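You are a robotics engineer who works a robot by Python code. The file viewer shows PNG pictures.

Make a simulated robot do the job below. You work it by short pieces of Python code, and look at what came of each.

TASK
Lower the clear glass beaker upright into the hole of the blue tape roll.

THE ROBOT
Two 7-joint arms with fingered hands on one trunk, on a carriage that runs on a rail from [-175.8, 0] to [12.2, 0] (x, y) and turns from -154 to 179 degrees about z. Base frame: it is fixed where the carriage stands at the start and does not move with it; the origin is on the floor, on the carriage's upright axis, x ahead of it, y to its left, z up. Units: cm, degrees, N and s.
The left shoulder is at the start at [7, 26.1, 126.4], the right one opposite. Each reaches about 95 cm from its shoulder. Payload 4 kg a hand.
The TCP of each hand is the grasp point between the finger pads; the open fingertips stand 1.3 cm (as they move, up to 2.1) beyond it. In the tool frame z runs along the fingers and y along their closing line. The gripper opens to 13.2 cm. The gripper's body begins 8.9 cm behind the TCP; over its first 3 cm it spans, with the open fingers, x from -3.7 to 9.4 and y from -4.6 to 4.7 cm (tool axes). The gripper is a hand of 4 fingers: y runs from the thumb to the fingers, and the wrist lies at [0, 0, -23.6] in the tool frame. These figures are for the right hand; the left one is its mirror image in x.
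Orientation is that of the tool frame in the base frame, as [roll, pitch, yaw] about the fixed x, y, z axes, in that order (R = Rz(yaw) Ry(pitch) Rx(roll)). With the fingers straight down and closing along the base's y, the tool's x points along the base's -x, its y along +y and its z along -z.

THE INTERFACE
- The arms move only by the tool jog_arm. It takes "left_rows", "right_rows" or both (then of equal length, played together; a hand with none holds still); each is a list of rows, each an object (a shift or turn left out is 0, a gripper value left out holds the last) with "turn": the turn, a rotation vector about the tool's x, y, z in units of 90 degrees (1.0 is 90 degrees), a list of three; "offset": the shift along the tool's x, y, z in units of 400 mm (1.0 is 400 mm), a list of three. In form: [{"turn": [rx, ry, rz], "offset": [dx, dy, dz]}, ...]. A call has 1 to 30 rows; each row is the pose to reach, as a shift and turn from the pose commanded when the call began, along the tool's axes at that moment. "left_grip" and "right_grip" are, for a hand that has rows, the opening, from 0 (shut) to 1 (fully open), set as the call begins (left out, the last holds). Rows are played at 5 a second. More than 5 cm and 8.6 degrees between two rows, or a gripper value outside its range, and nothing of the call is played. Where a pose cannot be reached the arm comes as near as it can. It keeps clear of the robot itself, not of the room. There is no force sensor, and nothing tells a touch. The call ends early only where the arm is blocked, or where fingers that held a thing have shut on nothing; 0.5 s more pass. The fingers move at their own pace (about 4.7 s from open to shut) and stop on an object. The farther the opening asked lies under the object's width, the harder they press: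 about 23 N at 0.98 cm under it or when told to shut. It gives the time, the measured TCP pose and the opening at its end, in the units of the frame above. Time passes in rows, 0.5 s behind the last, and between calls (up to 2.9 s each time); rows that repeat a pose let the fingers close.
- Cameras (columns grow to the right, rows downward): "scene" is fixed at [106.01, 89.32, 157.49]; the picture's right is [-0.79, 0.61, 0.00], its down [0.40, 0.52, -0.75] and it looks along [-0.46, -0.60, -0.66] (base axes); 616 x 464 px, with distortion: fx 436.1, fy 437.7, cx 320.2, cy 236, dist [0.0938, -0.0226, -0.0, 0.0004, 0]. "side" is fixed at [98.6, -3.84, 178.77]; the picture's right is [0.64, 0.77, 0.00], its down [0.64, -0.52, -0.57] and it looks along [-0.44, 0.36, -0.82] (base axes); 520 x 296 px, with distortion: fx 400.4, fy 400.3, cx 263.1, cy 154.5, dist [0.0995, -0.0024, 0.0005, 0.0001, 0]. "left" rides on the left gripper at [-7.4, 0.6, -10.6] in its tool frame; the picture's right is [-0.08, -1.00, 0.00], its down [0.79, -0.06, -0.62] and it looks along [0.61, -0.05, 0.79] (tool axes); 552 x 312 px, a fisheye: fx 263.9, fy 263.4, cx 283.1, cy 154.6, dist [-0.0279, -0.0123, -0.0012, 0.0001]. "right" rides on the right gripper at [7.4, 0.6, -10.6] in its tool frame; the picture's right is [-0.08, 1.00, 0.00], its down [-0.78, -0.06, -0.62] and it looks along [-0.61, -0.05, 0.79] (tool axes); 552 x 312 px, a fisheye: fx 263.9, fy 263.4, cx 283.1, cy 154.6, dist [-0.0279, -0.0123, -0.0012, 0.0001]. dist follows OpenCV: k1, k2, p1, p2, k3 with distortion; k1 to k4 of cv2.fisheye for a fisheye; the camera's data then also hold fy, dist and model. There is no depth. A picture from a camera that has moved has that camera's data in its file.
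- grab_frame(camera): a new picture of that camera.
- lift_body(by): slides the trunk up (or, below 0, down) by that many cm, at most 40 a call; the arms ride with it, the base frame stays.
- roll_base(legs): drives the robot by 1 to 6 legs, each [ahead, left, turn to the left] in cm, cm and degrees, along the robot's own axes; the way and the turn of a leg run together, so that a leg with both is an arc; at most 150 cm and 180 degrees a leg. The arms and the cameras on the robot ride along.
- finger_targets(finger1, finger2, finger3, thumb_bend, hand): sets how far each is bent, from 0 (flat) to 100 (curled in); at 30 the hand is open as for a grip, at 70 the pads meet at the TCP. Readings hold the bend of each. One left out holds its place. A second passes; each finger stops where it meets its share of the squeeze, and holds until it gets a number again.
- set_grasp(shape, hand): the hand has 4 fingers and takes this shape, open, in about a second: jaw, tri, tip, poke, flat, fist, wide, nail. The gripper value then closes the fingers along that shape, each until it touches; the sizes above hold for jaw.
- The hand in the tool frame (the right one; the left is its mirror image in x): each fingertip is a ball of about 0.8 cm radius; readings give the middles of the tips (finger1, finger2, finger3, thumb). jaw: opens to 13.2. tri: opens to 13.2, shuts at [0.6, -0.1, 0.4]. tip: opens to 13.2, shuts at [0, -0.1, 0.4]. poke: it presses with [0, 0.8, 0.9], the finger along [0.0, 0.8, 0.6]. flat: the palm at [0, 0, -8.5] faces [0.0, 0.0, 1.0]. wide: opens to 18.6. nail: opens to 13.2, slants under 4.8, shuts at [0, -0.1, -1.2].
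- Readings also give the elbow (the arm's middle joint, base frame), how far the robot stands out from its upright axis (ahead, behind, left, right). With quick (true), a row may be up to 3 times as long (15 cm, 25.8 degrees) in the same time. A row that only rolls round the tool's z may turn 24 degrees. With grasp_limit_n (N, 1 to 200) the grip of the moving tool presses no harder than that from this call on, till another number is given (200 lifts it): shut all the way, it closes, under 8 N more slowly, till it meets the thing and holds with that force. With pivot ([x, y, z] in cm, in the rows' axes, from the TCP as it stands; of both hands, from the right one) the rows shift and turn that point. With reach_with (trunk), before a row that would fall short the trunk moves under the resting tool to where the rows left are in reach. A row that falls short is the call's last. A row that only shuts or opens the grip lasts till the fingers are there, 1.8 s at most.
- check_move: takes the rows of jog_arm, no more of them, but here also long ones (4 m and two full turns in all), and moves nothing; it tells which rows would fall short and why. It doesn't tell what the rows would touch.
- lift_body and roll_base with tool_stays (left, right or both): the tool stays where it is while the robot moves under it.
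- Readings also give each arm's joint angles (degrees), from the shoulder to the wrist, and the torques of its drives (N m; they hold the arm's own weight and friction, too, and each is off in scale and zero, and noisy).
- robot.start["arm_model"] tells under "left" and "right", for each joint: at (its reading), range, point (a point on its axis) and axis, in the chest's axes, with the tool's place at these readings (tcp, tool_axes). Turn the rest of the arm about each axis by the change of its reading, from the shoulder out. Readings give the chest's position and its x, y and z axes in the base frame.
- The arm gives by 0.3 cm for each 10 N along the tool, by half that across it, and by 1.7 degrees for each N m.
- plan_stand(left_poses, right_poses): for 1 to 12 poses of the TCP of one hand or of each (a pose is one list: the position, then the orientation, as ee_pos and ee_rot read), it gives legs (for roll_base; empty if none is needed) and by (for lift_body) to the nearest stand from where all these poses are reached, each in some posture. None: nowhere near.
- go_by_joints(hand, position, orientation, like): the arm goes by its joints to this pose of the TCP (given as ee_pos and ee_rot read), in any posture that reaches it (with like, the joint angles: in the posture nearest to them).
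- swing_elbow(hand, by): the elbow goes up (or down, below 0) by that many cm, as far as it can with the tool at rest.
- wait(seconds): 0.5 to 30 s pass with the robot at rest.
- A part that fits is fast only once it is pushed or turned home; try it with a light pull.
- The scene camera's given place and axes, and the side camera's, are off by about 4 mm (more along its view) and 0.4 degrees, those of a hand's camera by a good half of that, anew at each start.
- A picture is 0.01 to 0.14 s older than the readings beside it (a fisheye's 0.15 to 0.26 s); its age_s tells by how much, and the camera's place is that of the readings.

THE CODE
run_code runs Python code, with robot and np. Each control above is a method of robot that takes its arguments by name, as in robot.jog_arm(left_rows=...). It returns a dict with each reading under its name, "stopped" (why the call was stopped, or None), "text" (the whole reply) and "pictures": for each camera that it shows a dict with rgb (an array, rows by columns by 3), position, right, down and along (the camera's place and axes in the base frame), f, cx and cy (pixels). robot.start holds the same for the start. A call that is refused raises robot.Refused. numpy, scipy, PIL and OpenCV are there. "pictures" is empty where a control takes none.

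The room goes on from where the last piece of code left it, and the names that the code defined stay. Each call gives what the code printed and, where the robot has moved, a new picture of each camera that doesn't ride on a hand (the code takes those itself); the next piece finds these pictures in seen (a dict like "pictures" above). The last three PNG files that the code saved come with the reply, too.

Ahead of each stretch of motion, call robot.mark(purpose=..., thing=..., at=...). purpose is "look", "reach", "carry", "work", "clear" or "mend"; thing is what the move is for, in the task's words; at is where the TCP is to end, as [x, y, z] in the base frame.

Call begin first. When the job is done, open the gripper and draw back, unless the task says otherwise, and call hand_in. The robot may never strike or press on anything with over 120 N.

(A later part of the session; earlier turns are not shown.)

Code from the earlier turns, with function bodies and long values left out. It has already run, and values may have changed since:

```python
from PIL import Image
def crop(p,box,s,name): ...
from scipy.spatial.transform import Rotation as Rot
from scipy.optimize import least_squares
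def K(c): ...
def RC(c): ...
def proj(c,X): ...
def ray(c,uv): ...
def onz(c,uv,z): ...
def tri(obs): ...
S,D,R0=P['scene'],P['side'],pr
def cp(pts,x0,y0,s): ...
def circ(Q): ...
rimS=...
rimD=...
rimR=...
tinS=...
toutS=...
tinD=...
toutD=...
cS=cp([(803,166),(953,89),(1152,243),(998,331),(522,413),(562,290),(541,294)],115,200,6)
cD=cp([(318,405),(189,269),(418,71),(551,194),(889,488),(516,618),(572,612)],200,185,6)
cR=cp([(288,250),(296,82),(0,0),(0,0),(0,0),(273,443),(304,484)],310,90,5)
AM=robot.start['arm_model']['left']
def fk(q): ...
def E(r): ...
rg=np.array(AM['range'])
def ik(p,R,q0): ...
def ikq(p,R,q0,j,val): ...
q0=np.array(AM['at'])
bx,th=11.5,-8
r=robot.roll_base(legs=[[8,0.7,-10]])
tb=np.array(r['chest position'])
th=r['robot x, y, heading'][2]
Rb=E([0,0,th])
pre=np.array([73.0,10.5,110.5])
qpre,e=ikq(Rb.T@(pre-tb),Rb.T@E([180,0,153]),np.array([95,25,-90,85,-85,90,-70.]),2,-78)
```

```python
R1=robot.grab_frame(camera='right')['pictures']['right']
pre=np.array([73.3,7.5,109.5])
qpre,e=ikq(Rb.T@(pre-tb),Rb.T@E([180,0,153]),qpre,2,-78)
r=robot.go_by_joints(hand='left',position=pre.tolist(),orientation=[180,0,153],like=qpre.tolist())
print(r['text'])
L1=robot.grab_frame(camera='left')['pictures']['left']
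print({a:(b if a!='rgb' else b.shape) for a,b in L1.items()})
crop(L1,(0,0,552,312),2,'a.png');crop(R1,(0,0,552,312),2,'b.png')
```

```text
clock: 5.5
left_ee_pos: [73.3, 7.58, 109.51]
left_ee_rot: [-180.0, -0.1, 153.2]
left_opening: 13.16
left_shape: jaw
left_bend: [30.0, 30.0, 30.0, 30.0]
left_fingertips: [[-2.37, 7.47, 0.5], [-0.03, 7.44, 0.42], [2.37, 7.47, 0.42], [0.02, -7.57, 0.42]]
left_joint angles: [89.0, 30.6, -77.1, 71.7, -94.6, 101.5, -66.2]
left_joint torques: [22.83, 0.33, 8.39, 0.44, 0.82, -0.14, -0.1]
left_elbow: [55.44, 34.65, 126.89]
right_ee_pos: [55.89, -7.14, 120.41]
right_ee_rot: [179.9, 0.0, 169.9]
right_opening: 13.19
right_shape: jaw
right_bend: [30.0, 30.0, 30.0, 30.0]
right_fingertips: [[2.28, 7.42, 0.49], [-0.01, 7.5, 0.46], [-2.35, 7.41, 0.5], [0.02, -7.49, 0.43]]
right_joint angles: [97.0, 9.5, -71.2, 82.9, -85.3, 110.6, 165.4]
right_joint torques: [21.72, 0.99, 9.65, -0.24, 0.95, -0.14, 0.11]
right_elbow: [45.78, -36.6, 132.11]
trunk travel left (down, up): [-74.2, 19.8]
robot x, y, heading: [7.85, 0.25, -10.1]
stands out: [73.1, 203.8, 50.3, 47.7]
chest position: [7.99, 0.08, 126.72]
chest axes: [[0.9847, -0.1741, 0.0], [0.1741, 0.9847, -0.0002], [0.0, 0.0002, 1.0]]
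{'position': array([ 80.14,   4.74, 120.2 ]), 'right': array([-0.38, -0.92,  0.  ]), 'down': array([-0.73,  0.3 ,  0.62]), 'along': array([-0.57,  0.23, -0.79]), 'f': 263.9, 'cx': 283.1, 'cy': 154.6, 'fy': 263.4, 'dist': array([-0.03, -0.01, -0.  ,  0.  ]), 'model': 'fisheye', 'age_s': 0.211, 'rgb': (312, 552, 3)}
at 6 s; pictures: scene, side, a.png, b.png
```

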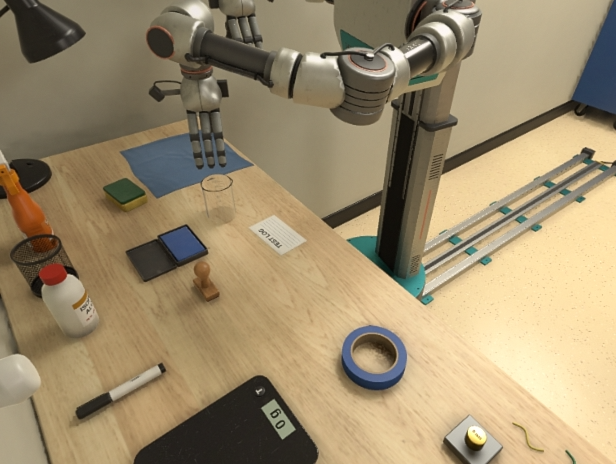

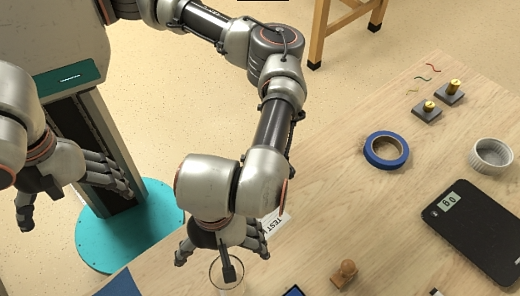

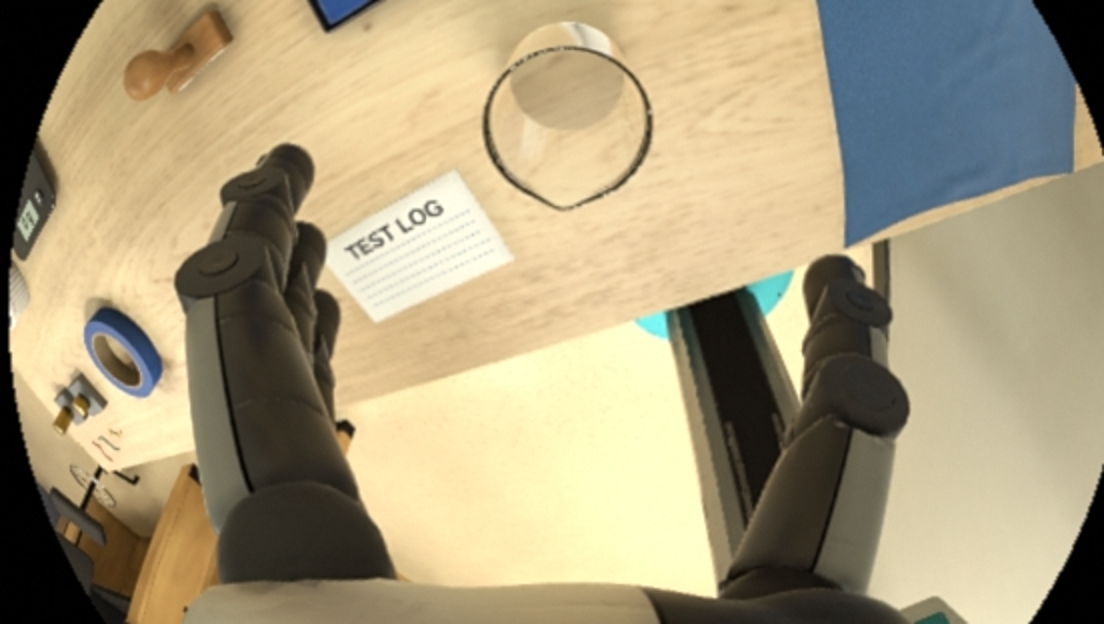

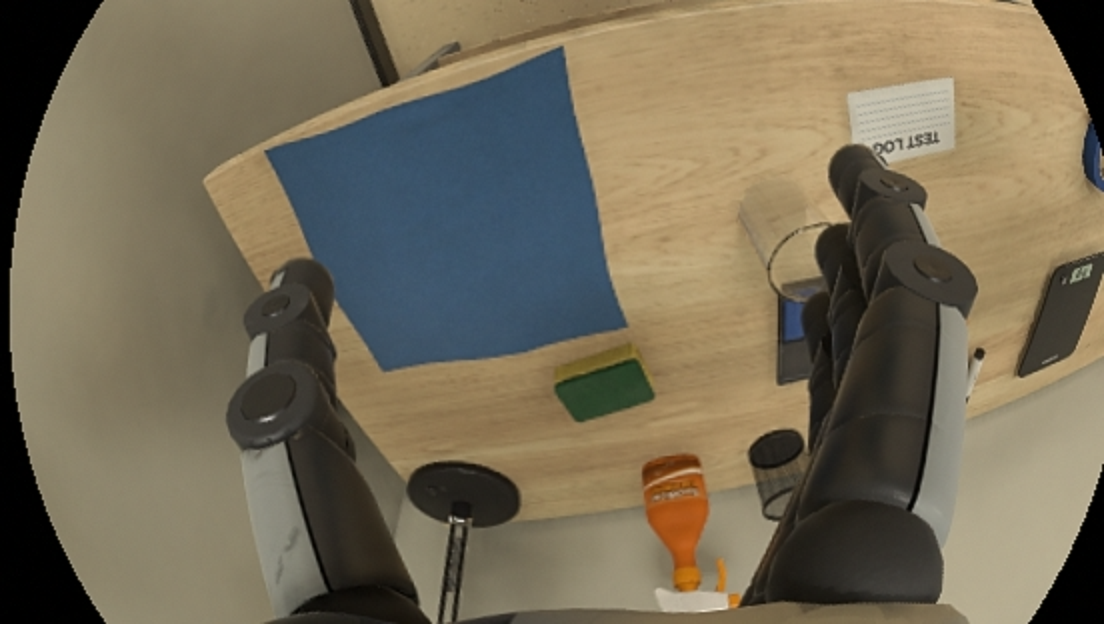

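```python
rd1=r
crop(L1,(228,0,340,112),9,'a.png')
crop(L1,(140,0,280,170),6,'b.png')
crop(R1,(355,25,490,165),7,'c.png')
```

```text
at 6 s; pictures: a.png, b.png, c.png
```

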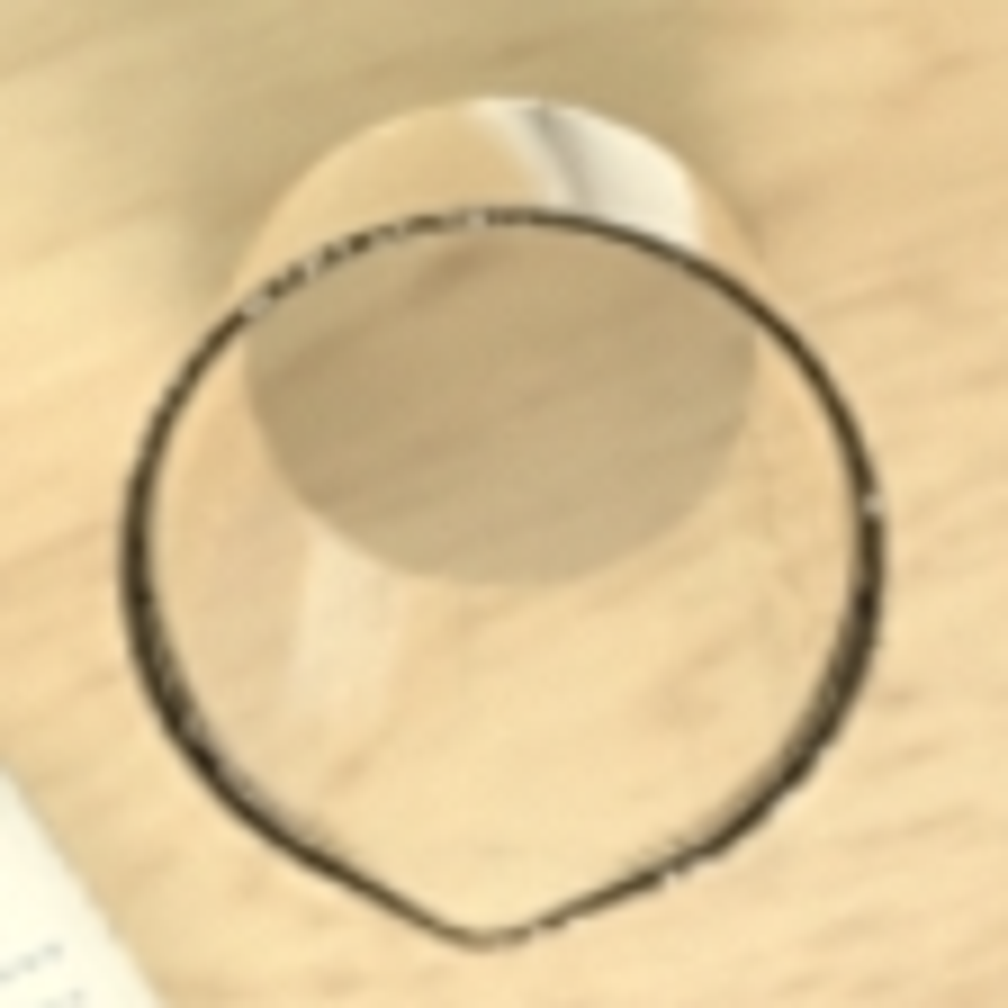

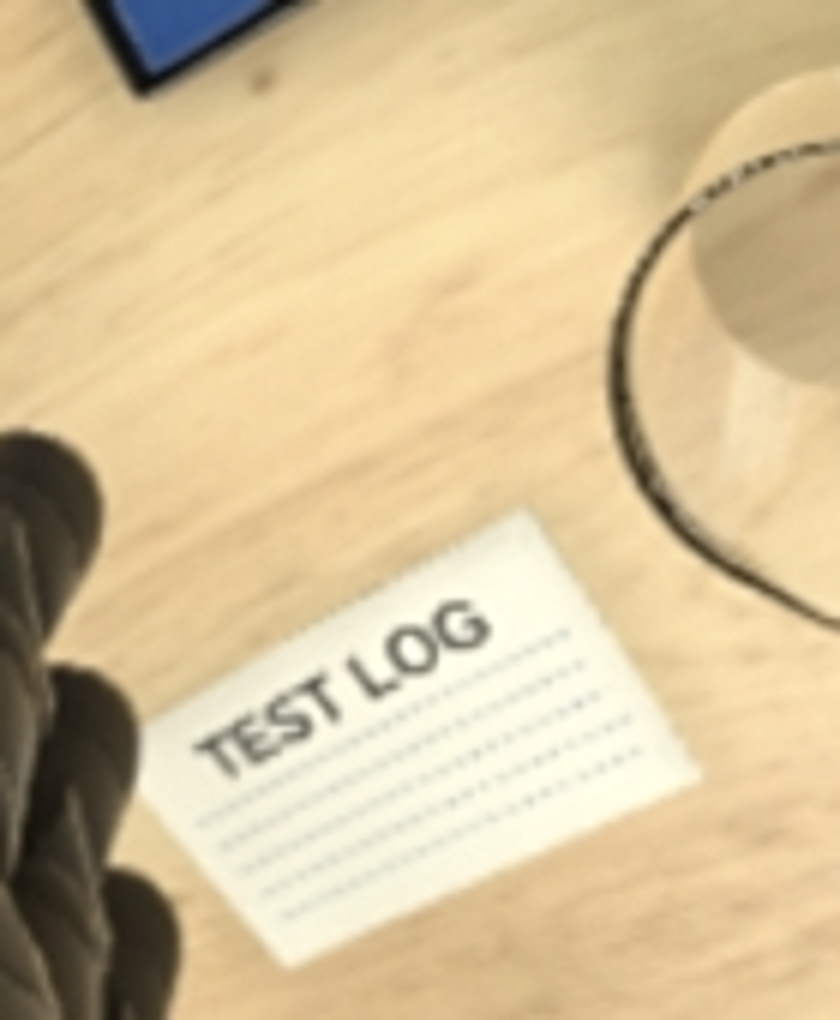

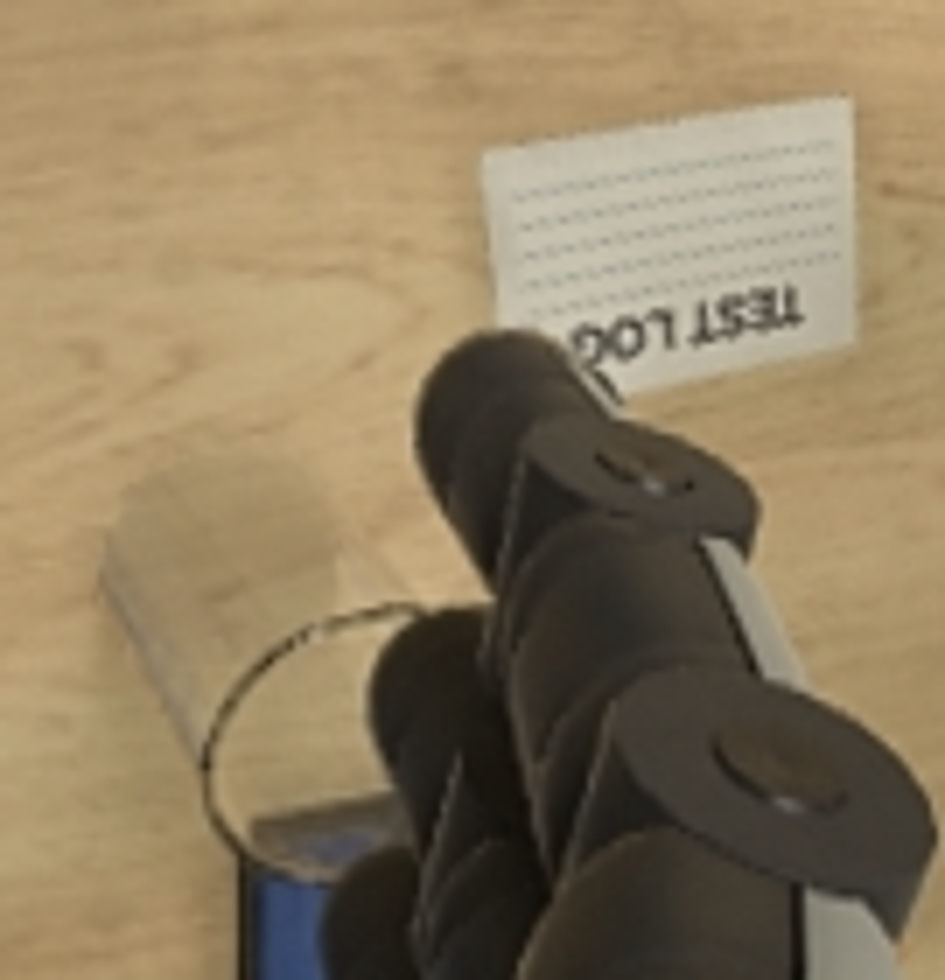

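```python
rimL=cp([(135,560),(160,430),(235,322),(365,240),(510,215),(650,240),(770,320),(848,440),(870,560),(850,670),(160,670)],228,0,9)
botoL=cp([(255,240),(300,180),(390,120),(505,96),(620,120),(705,183)],228,0,9)
botiL=cp([(246,380),(275,465),(340,535),(420,574),(510,586),(610,562),(700,490),(755,380)],228,0,9)
cL=cp([(527,506),(706,776),(289,971),(0,0),(0,0),(262,80),(150,78)],140,0,6)
cR1=cp([(0,0),(481,153),(853,95),(858,345)],355,25,7)
for z in (99,99.5,100): print('rim',z,circ(onz(L1,rimL,z)))
for z in (90,90.5,91): print('bot',z,circ(onz(L1,botoL,z)),circ(onz(L1,botiL,z)))
print(onz(L1,cL[[0,1,2,5]],90.3))
def adj(c,d):
    M=RC(c);o=dict(c);o['position']=c['position']+d[:3]@M
    M2=Rot.from_rotvec(np.radians(d[3:6])).as_matrix()@M
    o['right'],o['down'],o['along']=M2;return o
cams={'S':(S,0),'D':(D,1),'R0':(R0,2),'R1':(R1,2),'L1':(L1,3)}
LM=[dict(S=cS[0],D=cD[0],R0=cR[0],L1=cL[0]),dict(S=cS[1],D=cD[1],R0=cR[1],L1=cL[1],R1=cR1[1]),dict(S=cS[2],D=cD[2],L1=cL[2],R1=cR1[2]),dict(S=cS[3],D=cD[3],R1=cR1[3]),dict(S=cS[5],D=cD[5],R0=cR[5],L1=cL[5]),
    dict(S=(253.8,164.5),R0=(234.3,73.3),R1=(281.5,22.5),L1=(422.3,123.5)),dict(S=cS[6],D=cD[6],R0=cR[6],L1=cL[6]),dict(S=cS[4],D=cD[4])]
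X0=np.array([tri([(cams[k][0],np.array(v)) for k,v in m.items()])[0] for m in LM])
def cres(c,uv,x,y,z,rad):
    Q=onz(c,uv,z);d=Q[:,:2]-[x,y];d/=np.linalg.norm(d,axis=1)[:,None]
    N=np.c_[[x,y]+d*rad,np.full(len(d),z)];T=np.c_[-d[:,1],d[:,0],np.zeros(len(d))]
    u=proj(c,N);t=proj(c,N+.01*T)-u;t/=np.linalg.norm(t,axis=1)[:,None]
    e=uv-u;return e[:,0]*t[:,1]-e[:,1]*t[:,0]
def F(p):
    dl=p[:24].reshape(4,6);C={k:adj(c,dl[i]) for k,(c,i) in cams.items()}
    zt,bx,by,bz,rr,ro,ri,tx,ty,tz,ti,to=p[24:36];X=p[36:].reshape(-1,3)
    res=[(dl/np.array([[.3,.3,.5,.3,.3,.3]]*2+[[.16,.16,.25,.17,.17,.17]]*2)).ravel()]
    for i,m in enumerate(LM):
        for k,v in m.items(): res.append((proj(C[k],X[i])[0]-v)/.5)
        if i<6: res.append([(X[i,2]-zt-.03)/.06])
    for k,uv in (('S',rimS),('D',rimD),('R0',rimR),('L1',rimL)): res.append(cres(C[k],uv,bx,by,bz,rr)/.7)
    res.append(cres(C['L1'],botoL,bx,by,zt+.2,ro)/.7);res.append(cres(C['L1'],botiL,bx,by,zt+.3,ri)/.7)
    for k,a,b in (('S',tinS,toutS),('D',tinD,toutD)):
        res.append(cres(C[k],a,tx,ty,tz,ti)/.7);res.append(cres(C[k],b,tx,ty,tz,to)/.7)
    return np.concatenate(res)
s=least_squares(F,np.r_[np.zeros(24),90.3,73.3,7.3,99.6,3.4,3.2,3.1,71.6,60.1,92.7,3.8,5.6,X0.ravel()])
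print(s.cost,len(s.fun));print(s.x[:24].reshape(4,6));print(s.x[24:36]);print(np.sqrt(np.diag(np.linalg.inv(s.jac.T@s.jac)))[24:36]);print(s.x[36:].reshape(-1,3))
BA=s.x
```

```text
rim 99 [73.7   7.33  3.42  0.01]
rim 99.5 [73.85  7.27  3.34  0.01]
rim 100 [74.    7.21  3.25  0.01]
bot 90 [73.71  7.32  3.47  0.01] [73.76  7.34  3.27  0.02]
bot 90.5 [73.82  7.28  3.41  0.01] [73.87  7.3   3.21  0.02]
bot 91 [73.93  7.24  3.36  0.01] [73.97  7.25  3.16  0.02]
[[71.26 15.79 90.3 ]
 [63.76 15.21 90.3 ]
 [62.74 27.82 90.3 ]
 [81.87 16.37 90.3 ]]
27.913212929212147 189
[[ 0.16  0.1  -0.19  0.22  0.02  0.41]
 [-0.01 -0.11  0.37 -0.04 -0.13 -0.13]
 [-0.05  0.12  0.49  0.27  0.19 -0.11]
 [-0.04  0.2   0.05  0.14  0.04 -0.09]]
[90.19 73.58  7.43 99.45  3.39  3.42  3.21 71.67 60.51 92.45  3.82  5.56]
[0.19 0.14 0.12 0.17 0.02 0.05 0.04 0.19 0.23 0.23 0.04 0.04]
[[70.96 15.98 90.22]
 [63.43 15.47 90.23]
 [62.46 28.12 90.24]
 [70.06 28.66 90.25]
 [81.64 16.59 90.16]
 [55.53 -7.32 90.23]
 [82.9  17.98 91.5 ]
 [87.63 28.01 96.36]]
at 6 s; pictures: none, as the robot has not moved
```

```python
cmdp=pre.copy();cmdR=E([180,0,153])
def rows_from(poses):
    return [{'offset':(cmdR.T@(np.array(p)-cmdp)/40).tolist(),'turn':(Rot.from_matrix(cmdR.T@R).as_rotvec()/(np.pi/2)).tolist()} for p,R in poses]
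def line(p,n,R=None):
    R=cmdR if R is None else R
    rv=Rot.from_matrix(cmdR.T@R).as_rotvec();out=[]
    for t in np.arange(1,n+1)/n:
        s=t*t*(3-2*t);out.append((cmdp+(np.array(p)-cmdp)*s,cmdR@Rot.from_rotvec(rv*s).as_matrix()))
    return out
def play(poses,**k):
    global cmdp,cmdR
    r=robot.jog_arm(left_rows=rows_from(poses),**k)
    cmdp,cmdR=np.array(poses[-1][0],float),poses[-1][1]
    print('stopped',r['stopped']);print('\n'.join(l for l in r['text'].split('\n') if not l.startswith('right')))
    return r
r=play(line([73.6,7.4,97.4],9),left_grip=0.74)
L2=robot.grab_frame(camera='left')['pictures']['left'];rd2=r
crop(L2,(0,0,552,312),2,'a.png')
```

```text
stopped None
clock: 7.6
left_ee_pos: [73.55, 7.39, 97.27]
left_ee_rot: [-180.0, -0.2, 153.2]
left_opening: 9.84
left_shape: jaw
left_bend: [40.0, 40.0, 40.0, 40.0]
left_fingertips: [[-2.22, 5.66, 0.57], [-0.04, 5.66, 0.59], [2.25, 5.71, 0.53], [-0.02, -5.77, 0.43]]
left_joint angles: [79.3, 30.7, -80.4, 71.3, -99.8, 91.0, -67.1]
left_joint torques: [22.4, 1.38, 8.5, 1.33, 0.79, -0.11, -0.06]
left_elbow: [55.12, 34.92, 121.29]
left joints allow a turn about the tool's z of: [100.0, -240.0]
trunk travel left (down, up): [-74.2, 19.8]
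robot x, y, heading: [7.85, 0.25, -10.1]
stands out: [73.4, 203.8, 50.1, 47.7]
chest position: [7.99, 0.06, 126.72]
chest axes: [[0.9847, -0.1742, 0.0], [0.1742, 0.9847, 0.0], [0.0, 0.0, 1.0]]
at 8 s; pictures: scene, side, a.png
```

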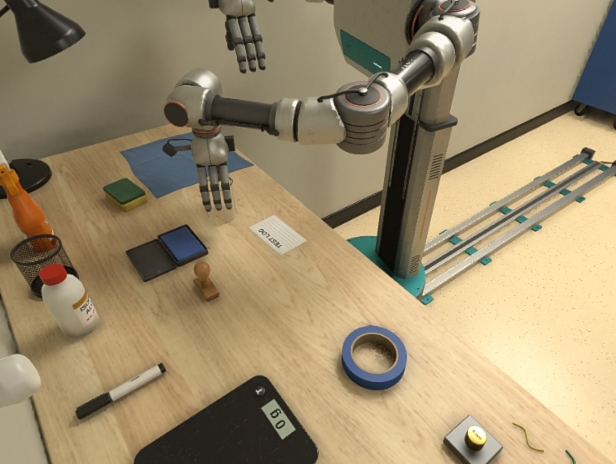

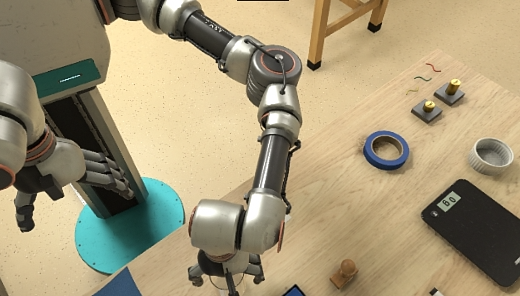

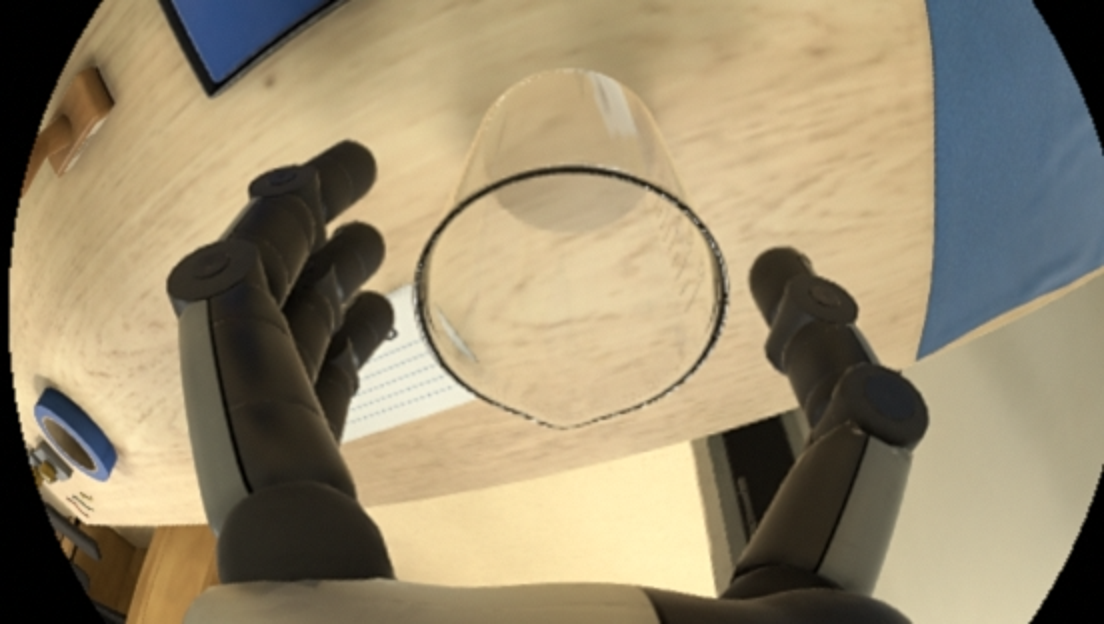

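```python
from PIL import ImageDraw
dL=BA[18:24]
def ring(c,rad,n=48,R=np.eye(3)):
    a=np.linspace(0,2*np.pi,n,endpoint=False);return np.array(c)+np.c_[rad*np.cos(a),rad*np.sin(a),0*a]@R.T
def over(c,box,s,sets,name):
    im=Image.fromarray(np.asarray(c['rgb']).astype(np.uint8)).crop(box);im=im.resize((im.width*s,im.height*s),Image.BICUBIC);d=ImageDraw.Draw(im)
    for X,col in sets:
        for u in (proj(c,X)-[box[0]-.5,box[1]-.5])*s: d.ellipse([u[0]-1.5,u[1]-1.5,u[0]+1.5,u[1]+1.5],fill=col)
    im.save(name)
c=adj(L2,dL)
tips=np.array(rd2['left_fingertips'])@E(rd2['left_ee_rot']).T+rd2['left_ee_pos']
def ball(c,X,rad):
    z=X-c['position'];z/=np.linalg.norm(z);x=np.cross(z,[0,0,1]);x/=np.linalg.norm(x);return ring(X,rad,20,np.c_[x,np.cross(z,x),z])
over(c,(150,20,420,225),4,[(ring([73.58,7.43,99.45],3.39),'red'),(ring([73.58,7.43,90.4],3.42),'blue')]+[(ball(c,t,.8),'lime') for t in tips],'a.png')
```

```text
at 8 s; pictures: a.png
```

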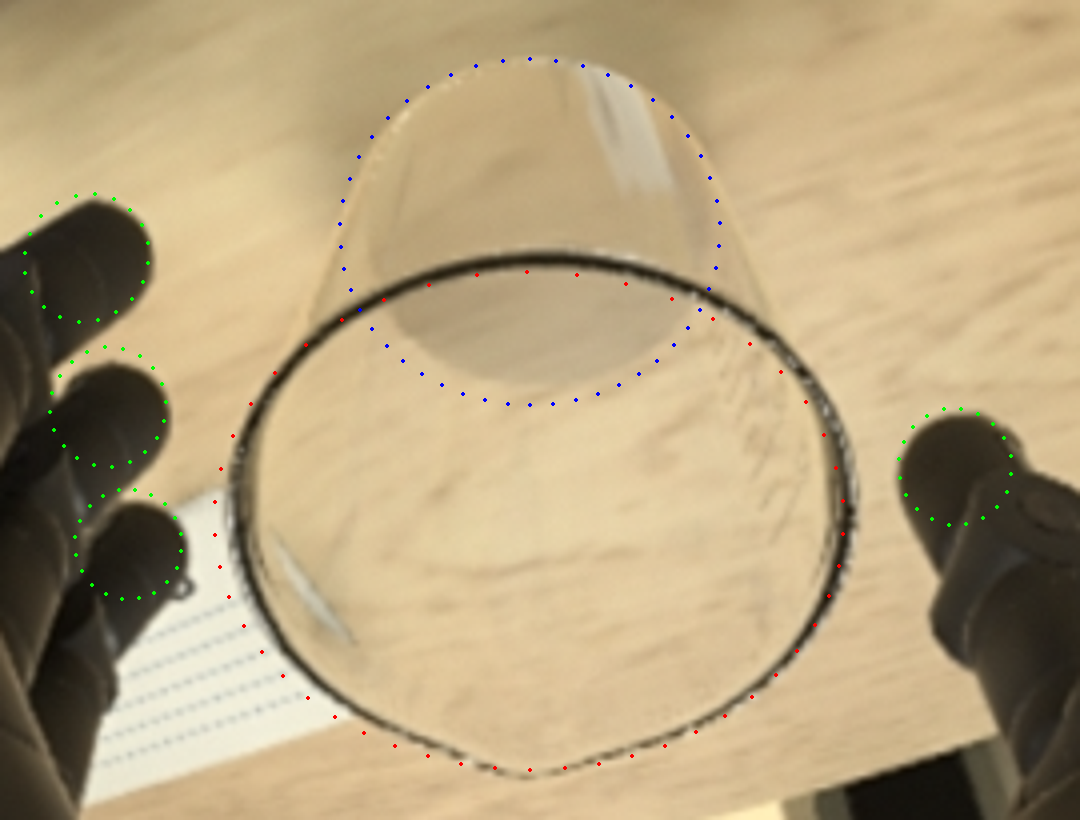

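```python
g=cmdp+cmdR@[-0.2,-0.08,0]
r=play([(g,cmdR)]*8,left_grip=0.0,grasp_limit_n=12)
L3=robot.grab_frame(camera='left')['pictures']['left'];rd3=r
c=adj(L3,dL)
over(c,(150,20,420,225),4,[(ring([73.58,7.43,99.45],3.39),'red'),(ring([73.58,7.43,90.4],3.42),'blue')],'a.png')
```

```text
stopped None
clock: 9.7
left_ee_pos: [73.7, 7.24, 97.27]
left_ee_rot: [-180.0, -0.1, 153.2]
left_opening: 6.61
left_shape: jaw
left_bend: [54.0, 49.0, 54.0, 48.0]
left_fingertips: [[-2.34, 3.3, 0.5], [0.05, 4.21, 0.52], [2.3, 3.35, 0.66], [0.02, -4.56, 0.38]]
left_joint angles: [79.3, 30.5, -80.4, 70.9, -99.9, 90.9, -67.2]
left_joint torques: [22.48, 1.33, 8.22, 1.17, 0.89, -0.07, -0.17]
left_elbow: [54.87, 34.57, 121.06]
left joints allow a turn about the tool's z of: [100.0, -240.0]
trunk travel left (down, up): [-74.2, 19.8]
robot x, y, heading: [7.85, 0.25, -10.1]
stands out: [73.6, 203.8, 50.0, 47.7]
chest position: [7.99, 0.06, 126.72]
chest axes: [[0.9847, -0.1742, 0.0], [0.1742, 0.9847, 0.0], [0.0, 0.0, 1.0]]
at 10 s; pictures: scene, side, a.png
```

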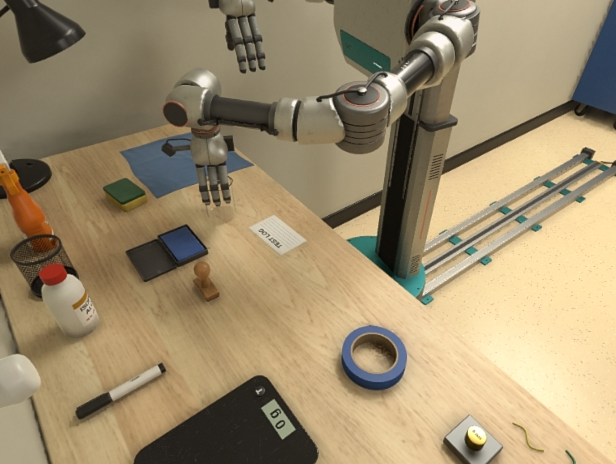

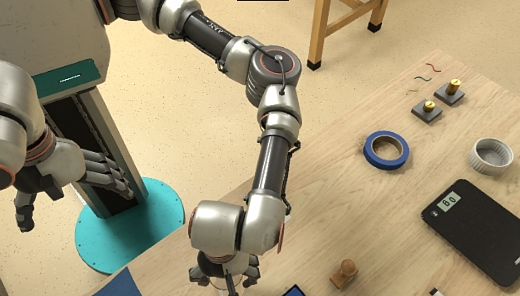

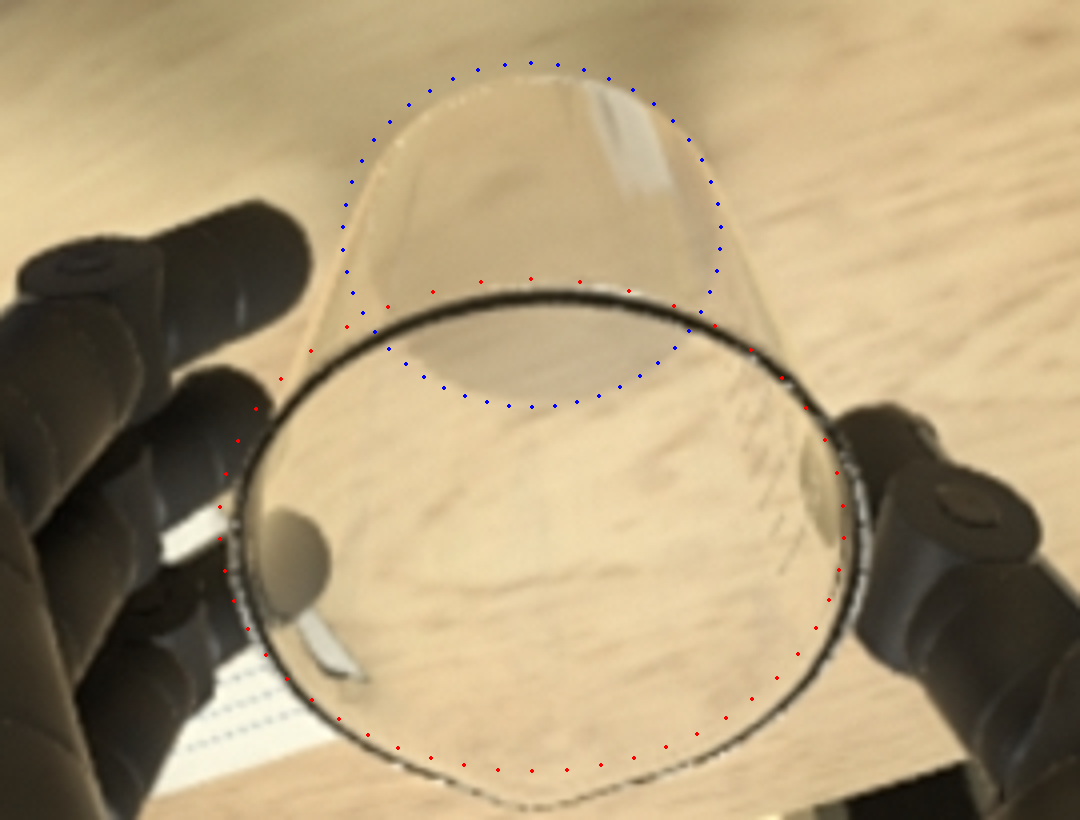

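```python
a=cmdp.copy();b=np.array([71.75,60.5,102.0])
N=22;poses=[]
ctrl=np.array([a,a+[0,0,7],a+[0,2,10],b+[0,-3,4.5],b+[0,0,2.5],b])
from math import comb
for t in np.arange(1,N+1)/N:
    s=t-0.5*np.sin(2*np.pi*t)/(2*np.pi)*0.4
    poses.append((sum(comb(5,i)*s**i*(1-s)**(5-i)*ctrl[i] for i in range(6)),cmdR))
Q=np.array([a]+[p for p,_ in poses]);st=np.linalg.norm(np.diff(Q,axis=0),axis=1)
if st.max()>4.5:
    N=27;poses=[]
    for t in np.arange(1,N+1)/N:
        s=t-0.5*np.sin(2*np.pi*t)/(2*np.pi)*0.4
        poses.append((sum(comb(5,i)*s**i*(1-s)**(5-i)*ctrl[i] for i in range(6)),cmdR))
    Q=np.array([a]+[p for p,_ in poses]);st=np.linalg.norm(np.diff(Q,axis=0),axis=1)
print(np.c_[Q[1:],st])
ck=robot.check_move(left_rows=rows_from(poses));print(ck['text'])
```

```text
[[ 73.74   7.27  98.4    1.  ]
 [ 73.74   7.4   99.35   0.95]
 [ 73.73   7.69 100.25   0.94]
 [ 73.71   8.21 101.09   1.  ]
 [ 73.68   9.03 101.9    1.15]
 [ 73.64  10.21 102.65   1.4 ]
 [ 73.58  11.83 103.34   1.76]
 [ 73.5   13.93 103.96   2.19]
 [ 73.4   16.55 104.5    2.67]
 [ 73.28  19.67 104.94   3.16]
 [ 73.14  23.25 105.29   3.6 ]
 [ 72.99  27.21 105.54   3.97]
 [ 72.83  31.41 105.68   4.21]
 [ 72.66  35.7  105.73   4.3 ]
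 [ 72.5   39.92 105.68   4.22]
 [ 72.35  43.92 105.55   4.  ]
 [ 72.21  47.55 105.35   3.64]
 [ 72.09  50.74 105.1    3.2 ]
 [ 71.99  53.43 104.81   2.7 ]
 [ 71.91  55.6  104.49   2.2 ]
 [ 71.85  57.29 104.15   1.72]
 [ 71.81  58.54 103.8    1.3 ]
 [ 71.78  59.41 103.44   0.95]
 [ 71.76  59.98 103.09   0.67]
 [ 71.75  60.31 102.73   0.49]
 [ 71.75  60.46 102.37   0.39]
 [ 71.75  60.5  102.     0.37]]
every row is in reach
left fingertips at the last pose, as now bent (base frame): [[75.3, 62.4, 101.5], [73.7, 64.2, 101.5], [71.2, 64.6, 101.4], [69.7, 56.4, 101.6]]
at 10 s; pictures: scene, side
```

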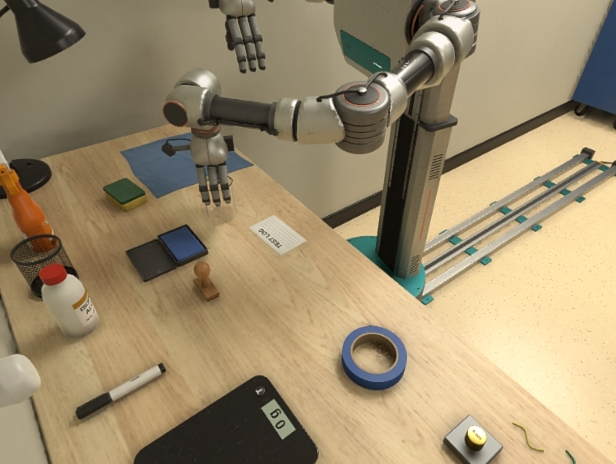

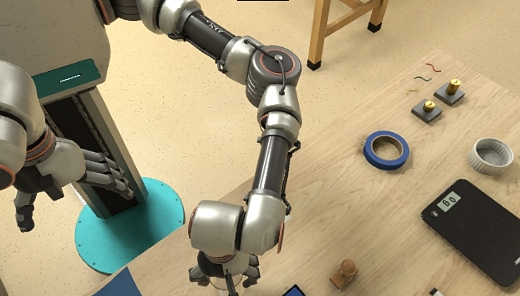

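```python
robot.mark(purpose='carry',thing='clear glass beaker',at=[71.75,60.5,97.4])
r=play(poses)
L4=robot.grab_frame(camera='left')['pictures']['left'];rd4=r
S4=robot.grab_frame(camera='scene')['pictures']['scene'];D4=robot.grab_frame(camera='side')['pictures']['side']
crop(L4,(180,0,390,230),5,'a.png');crop(S4,(320,270,430,400),8,'b.png');crop(D4,(350,95,440,185),10,'c.png')
```

```text
stopped None
clock: 15.4
left_ee_pos: [71.7, 60.63, 101.97]
left_ee_rot: [179.9, 0.0, 153.1]
left_opening: 5.87
left_shape: jaw
left_bend: [59.0, 52.0, 55.0, 49.0]
left_fingertips: [[-2.3, 2.72, 0.49], [-0.02, 3.81, 0.48], [2.24, 3.38, 0.54], [-0.01, -4.49, 0.35]]
left_joint angles: [78.3, 73.4, -73.6, 51.1, -96.0, 91.8, -129.7]
left_joint torques: [13.36, 4.79, 7.25, 0.99, 0.95, -0.1, -0.12]
left_elbow: [38.56, 56.51, 124.89]
left joints allow a turn about the tool's z of: [40.0, -300.0]
trunk travel left (down, up): [-74.2, 19.8]
robot x, y, heading: [7.85, 0.25, -10.1]
stands out: [62.3, 203.8, 81.2, 47.7]
chest position: [8.01, 0.07, 126.72]
chest axes: [[0.9847, -0.1742, -0.0001], [0.1742, 0.9847, -0.0001], [0.0002, 0.0001, 1.0]]
at 15 s; pictures: scene, side, a.png, b.png, c.png
```

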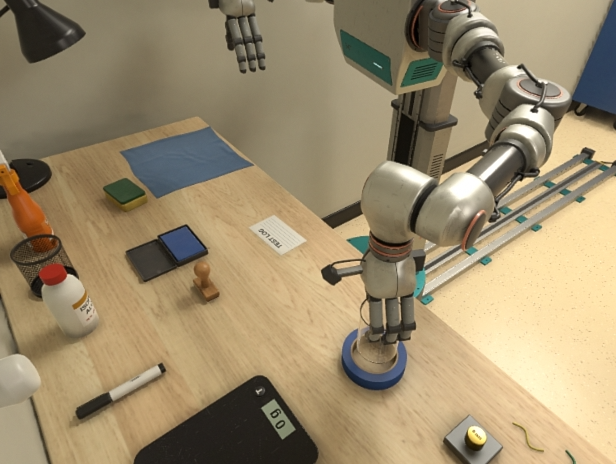

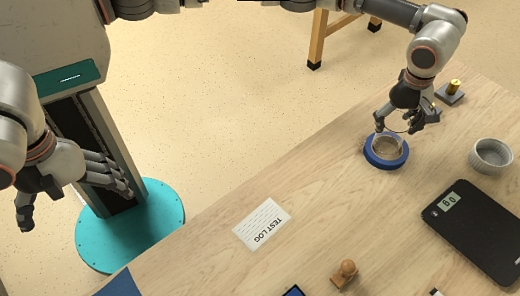

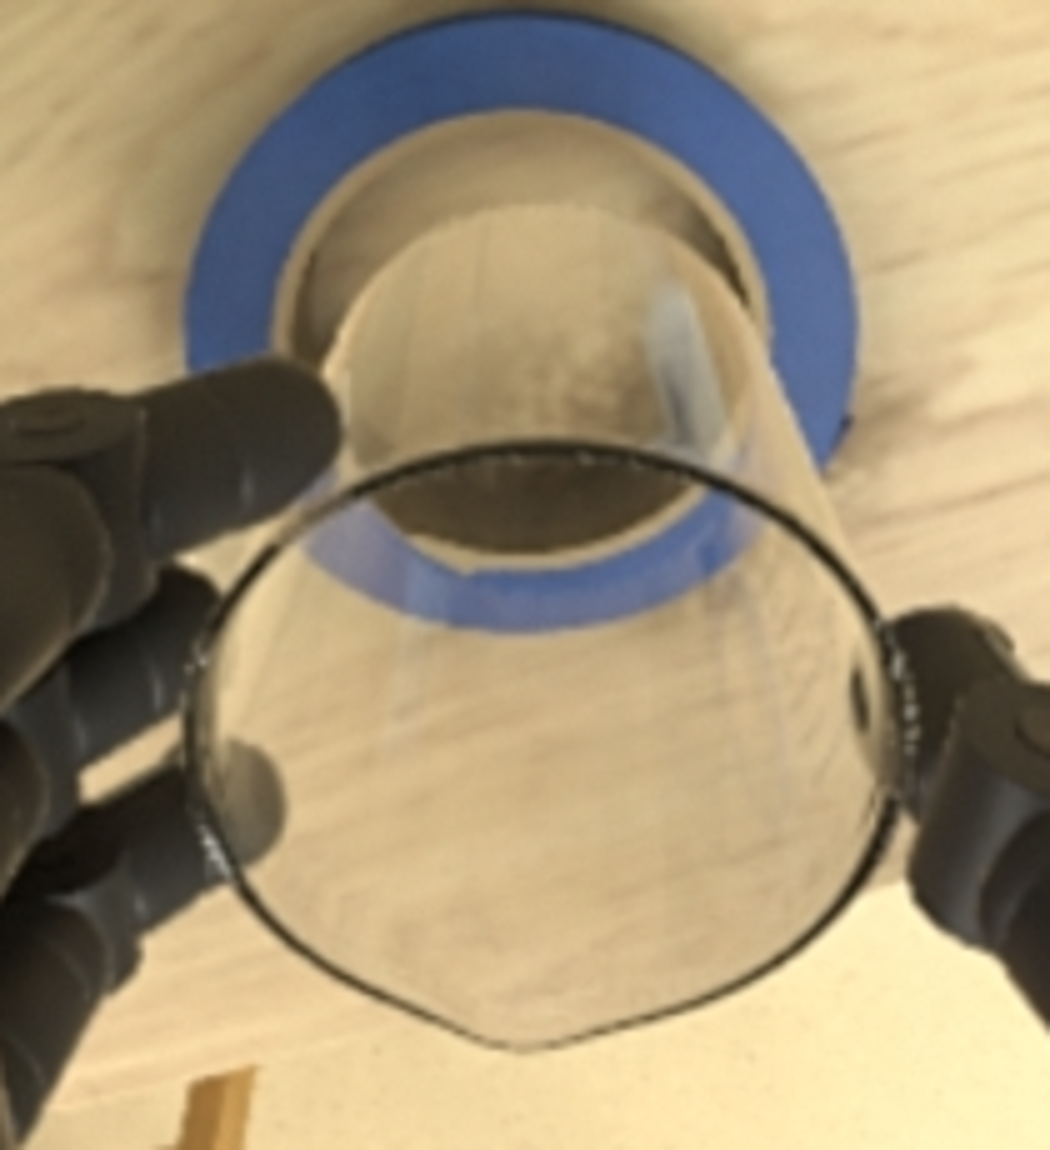

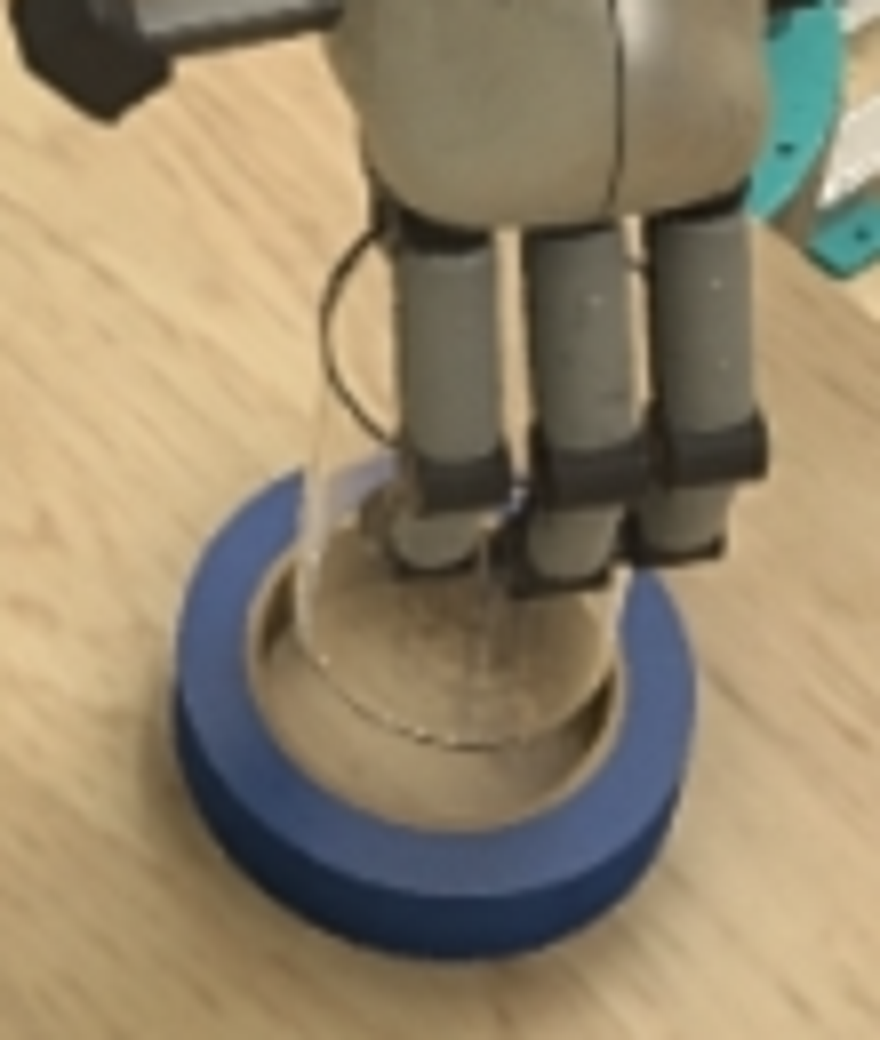

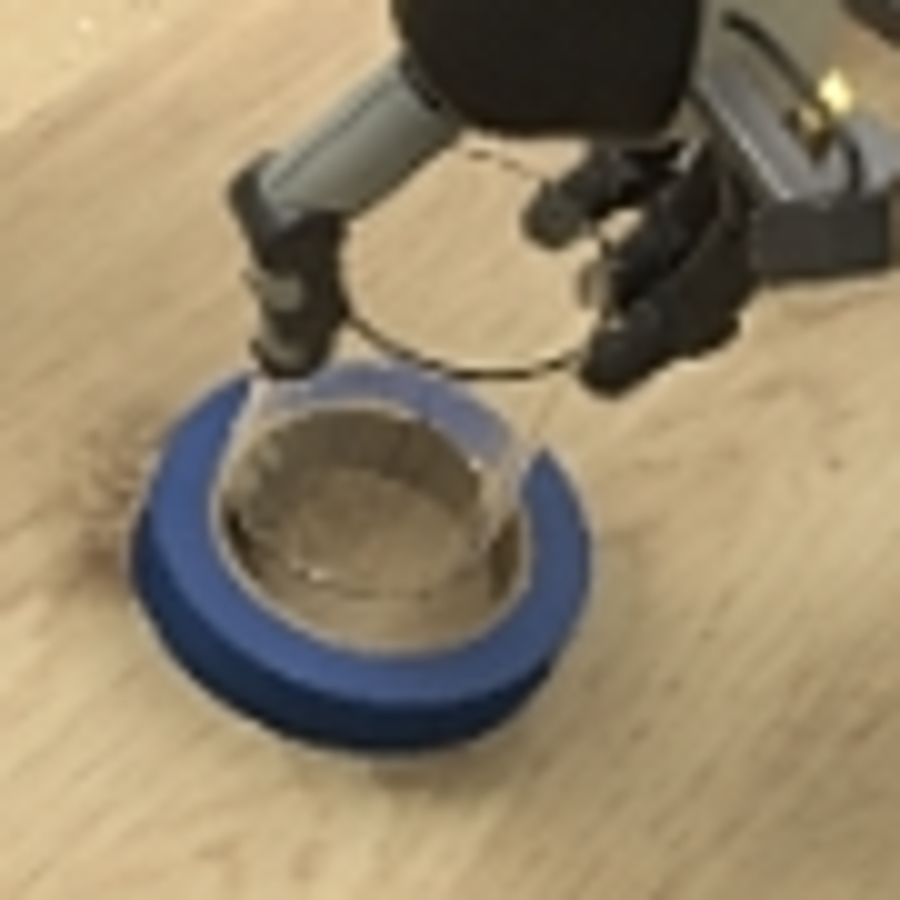

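```python
# subpixel edge finder along the normal of a predicted curve
from scipy.ndimage import map_coordinates
def snap(c,X,kind,w=4):
    u=proj(c,X);t=np.roll(u,-1,0)-np.roll(u,1,0);t/=np.linalg.norm(t,axis=1)[:,None];n=np.c_[t[:,1],-t[:,0]]
    n*=np.sign(((u-u.mean(0))*n).sum(1))[:,None]
    I=np.asarray(c['rgb']).astype(float)
    G=I.mean(2) if kind=='dark' else I[...,0]
    ss=np.arange(-w,w+.01,.1);out=[]
    for a,b in zip(u,n):
        p=a+ss[:,None]*b;v=map_coordinates(G,[p[:,1],p[:,0]],order=3,mode='nearest')
        k=np.argmin(v) if kind=='dark' else (np.argmax(np.gradient(v)) if kind=='up' else np.argmin(np.gradient(v)))
        out.append(p[k])
    return np.array(out)
rim4L=cp([(187,715),(205,640),(260,555),(350,492),(450,458),(540,447),(640,455),(740,492),(830,560),(885,640),(885,830),(215,860)],180,0,5)
bot4L=cp([(345,320),(380,268),(440,222),(540,202),(630,215),(700,258),(740,305)],180,0,5)
tco4L=cp([(273,325),(290,250),(335,183),(410,130),(520,108),(620,125),(700,175),(752,250),(770,330)],180,0,5)
tou4L=cp([(186,325),(205,220),(255,135),(330,70),(420,28),(520,16),(620,28),(710,70),(790,145),(842,235),(858,330),(850,405)],180,0,5)
rim4S=cp([(375,233),(340,265),(326,320),(335,375),(365,422),(395,445)],320,270,8)
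bot4S=cp([(310,660),(340,697),(385,725),(430,741),(475,746),(520,742)],320,270,8)
rim4D=cp([(345,315),(380,343),(430,365),(490,375),(545,371),(578,357)],350,95,10)
bot4D=cp([(270,558),(310,582),(360,596),(415,595),(460,577),(490,548)],350,95,10)
cl=adj(L4,dL);cs=adj(S4,BA[:6]);cd=adj(D4,BA[6:12])
for z in (92.3,92.6): print('tape',z,circ(onz(cl,tco4L,z)),circ(onz(cl,tou4L,z)))
for z in (103.7,104.2): print('rim',z,circ(onz(cl,rim4L,z)),circ(onz(cs,rim4S,z)),circ(onz(cd,rim4D,z)))
def cres3(c,uv,cen,R,rad):
    d=ray(c,uv);n=R[:,2];Q=c['position']+d*(((cen-c['position'])@n)/(d@n))[:,None]
    e=Q-cen;e/=np.linalg.norm(e,axis=1)[:,None];N=cen+rad*e;T=np.cross(n,e)
    u=proj(c,N);t=proj(c,N+.01*T)-u;t/=np.linalg.norm(t,axis=1)[:,None];e=uv-u
    return e[:,0]*t[:,1]-e[:,1]*t[:,0]
rim2L=cp([(237,510),(255,410),(310,338),(400,290),(470,268),(545,260),(630,268),(710,298),(780,350),(828,420),(848,510),(830,600),(262,625)],150,20,4)
bot2L=cp([(375,150),(405,112),(455,78),(530,58),(610,72),(660,105),(695,150)],150,20,4)
nB=len(BA)
def F2(p):
    res=[F(p[:nB])];dl=p[:24].reshape(4,6);zt,bx,by,bz,rr,ro,ri,tx,ty,tz,ti,to=p[24:36]
    e=p[nB:];bc=e[:3];R=Rot.from_rotvec(np.radians([e[3],e[4],0])).as_matrix();tc=e[5];n4=e[6:12];n2=e[12:18]
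    sg=np.array([.06]*3+[.1]*3);res+=[n4/sg,n2/sg]
    cl=adj(L4,dl[3]+n4);c2=adj(L2,dl[3]+n2);cs=adj(S4,dl[0]);cd=adj(D4,dl[1])
    rc=bc+R[:,2]*(bz-zt-.2)
    for c,a,b in ((cl,rim4L,bot4L),(cs,rim4S,bot4S),(cd,rim4D,bot4D)):
        res+=[cres3(c,a,rc,R,rr)/.6,cres3(c,b,bc,R,ro)/.6]
    res+=[cres(cl,tco4L,tx,ty,tz,tc)/.6,cres(cl,tou4L,tx,ty,tz,to)/.6,cres(c2,rim2L,bx,by,bz,rr)/.7,cres(c2,bot2L,bx,by,zt+.2,ro)/.7]
    return np.concatenate(res)
s2=least_squares(F2,np.r_[BA,71.5,60.5,95,0,0,4,np.zeros(12)])
sd=np.sqrt(np.diag(np.linalg.inv(s2.jac.T@s2.jac)))
print(s2.cost,len(s2.fun));print(s2.x[:24].reshape(4,6));print(s2.x[24:36]);print(s2.x[nB:]);print(sd[nB:])
p=s2.x;e=p[nB:];cl=adj(L4,p[18:24]+e[6:12]);Rk=Rot.from_rotvec(np.radians([e[3],e[4],0])).as_matrix()
sets=[(ring(e[:3],p[29],R=Rk),'lime'),(ring(e[:3]+Rk[:,2]*(p[27]-p[24]-.2),p[28],R=Rk),'red'),(ring(p[31:34],p[34]),'yellow'),(ring(p[31:34],p[35]),'yellow')]
over(cl,(180,0,390,230),5,sets,'a.png');over(adj(S4,p[:6]),(320,270,430,400),8,sets,'b.png');over(adj(D4,p[6:12]),(350,95,440,185),10,sets,'c.png')
```

```text
tape 92.3 [71.63 60.65  4.07  0.01] [71.62 60.66  5.56  0.03]
tape 92.6 [71.73 60.61  4.01  0.01] [71.72 60.62  5.48  0.03]
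rim 103.7 [71.61 60.45  3.2   0.01] [71.6  61.01  3.5   0.03] [71.29 60.02  3.74  0.01]
rim 104.2 [71.98 60.31  3.03  0.01] [71.92 61.28  3.46  0.03] [71.47 59.6   3.71  0.01]
59.705919013571496 285
[[ 0.21  0.07 -0.13  0.33  0.05  0.51]
 [-0.02 -0.2  -0.13 -0.04 -0.17  0.  ]
 [-0.08  0.06  0.5   0.25  0.17 -0.1 ]
 [-0.12  0.14 -0.01  0.12 -0.03 -0.11]]
[89.97 73.64  7.45 99.26  3.42  3.39  3.23 71.81 60.66 92.59  3.81  5.51]
[71.19 60.51 93.92 -0.92  0.5   4.05 -0.   -0.05  0.02  0.    0.02  0.02 -0.09  0.06 -0.07 -0.02  0.04 -0.01]
[0.14 0.14 0.17 0.22 0.23 0.03 0.06 0.05 0.06 0.09 0.1  0.1  0.03 0.04 0.05 0.09 0.09 0.1 ]
at 15 s; pictures: a.png, b.png, c.png
```

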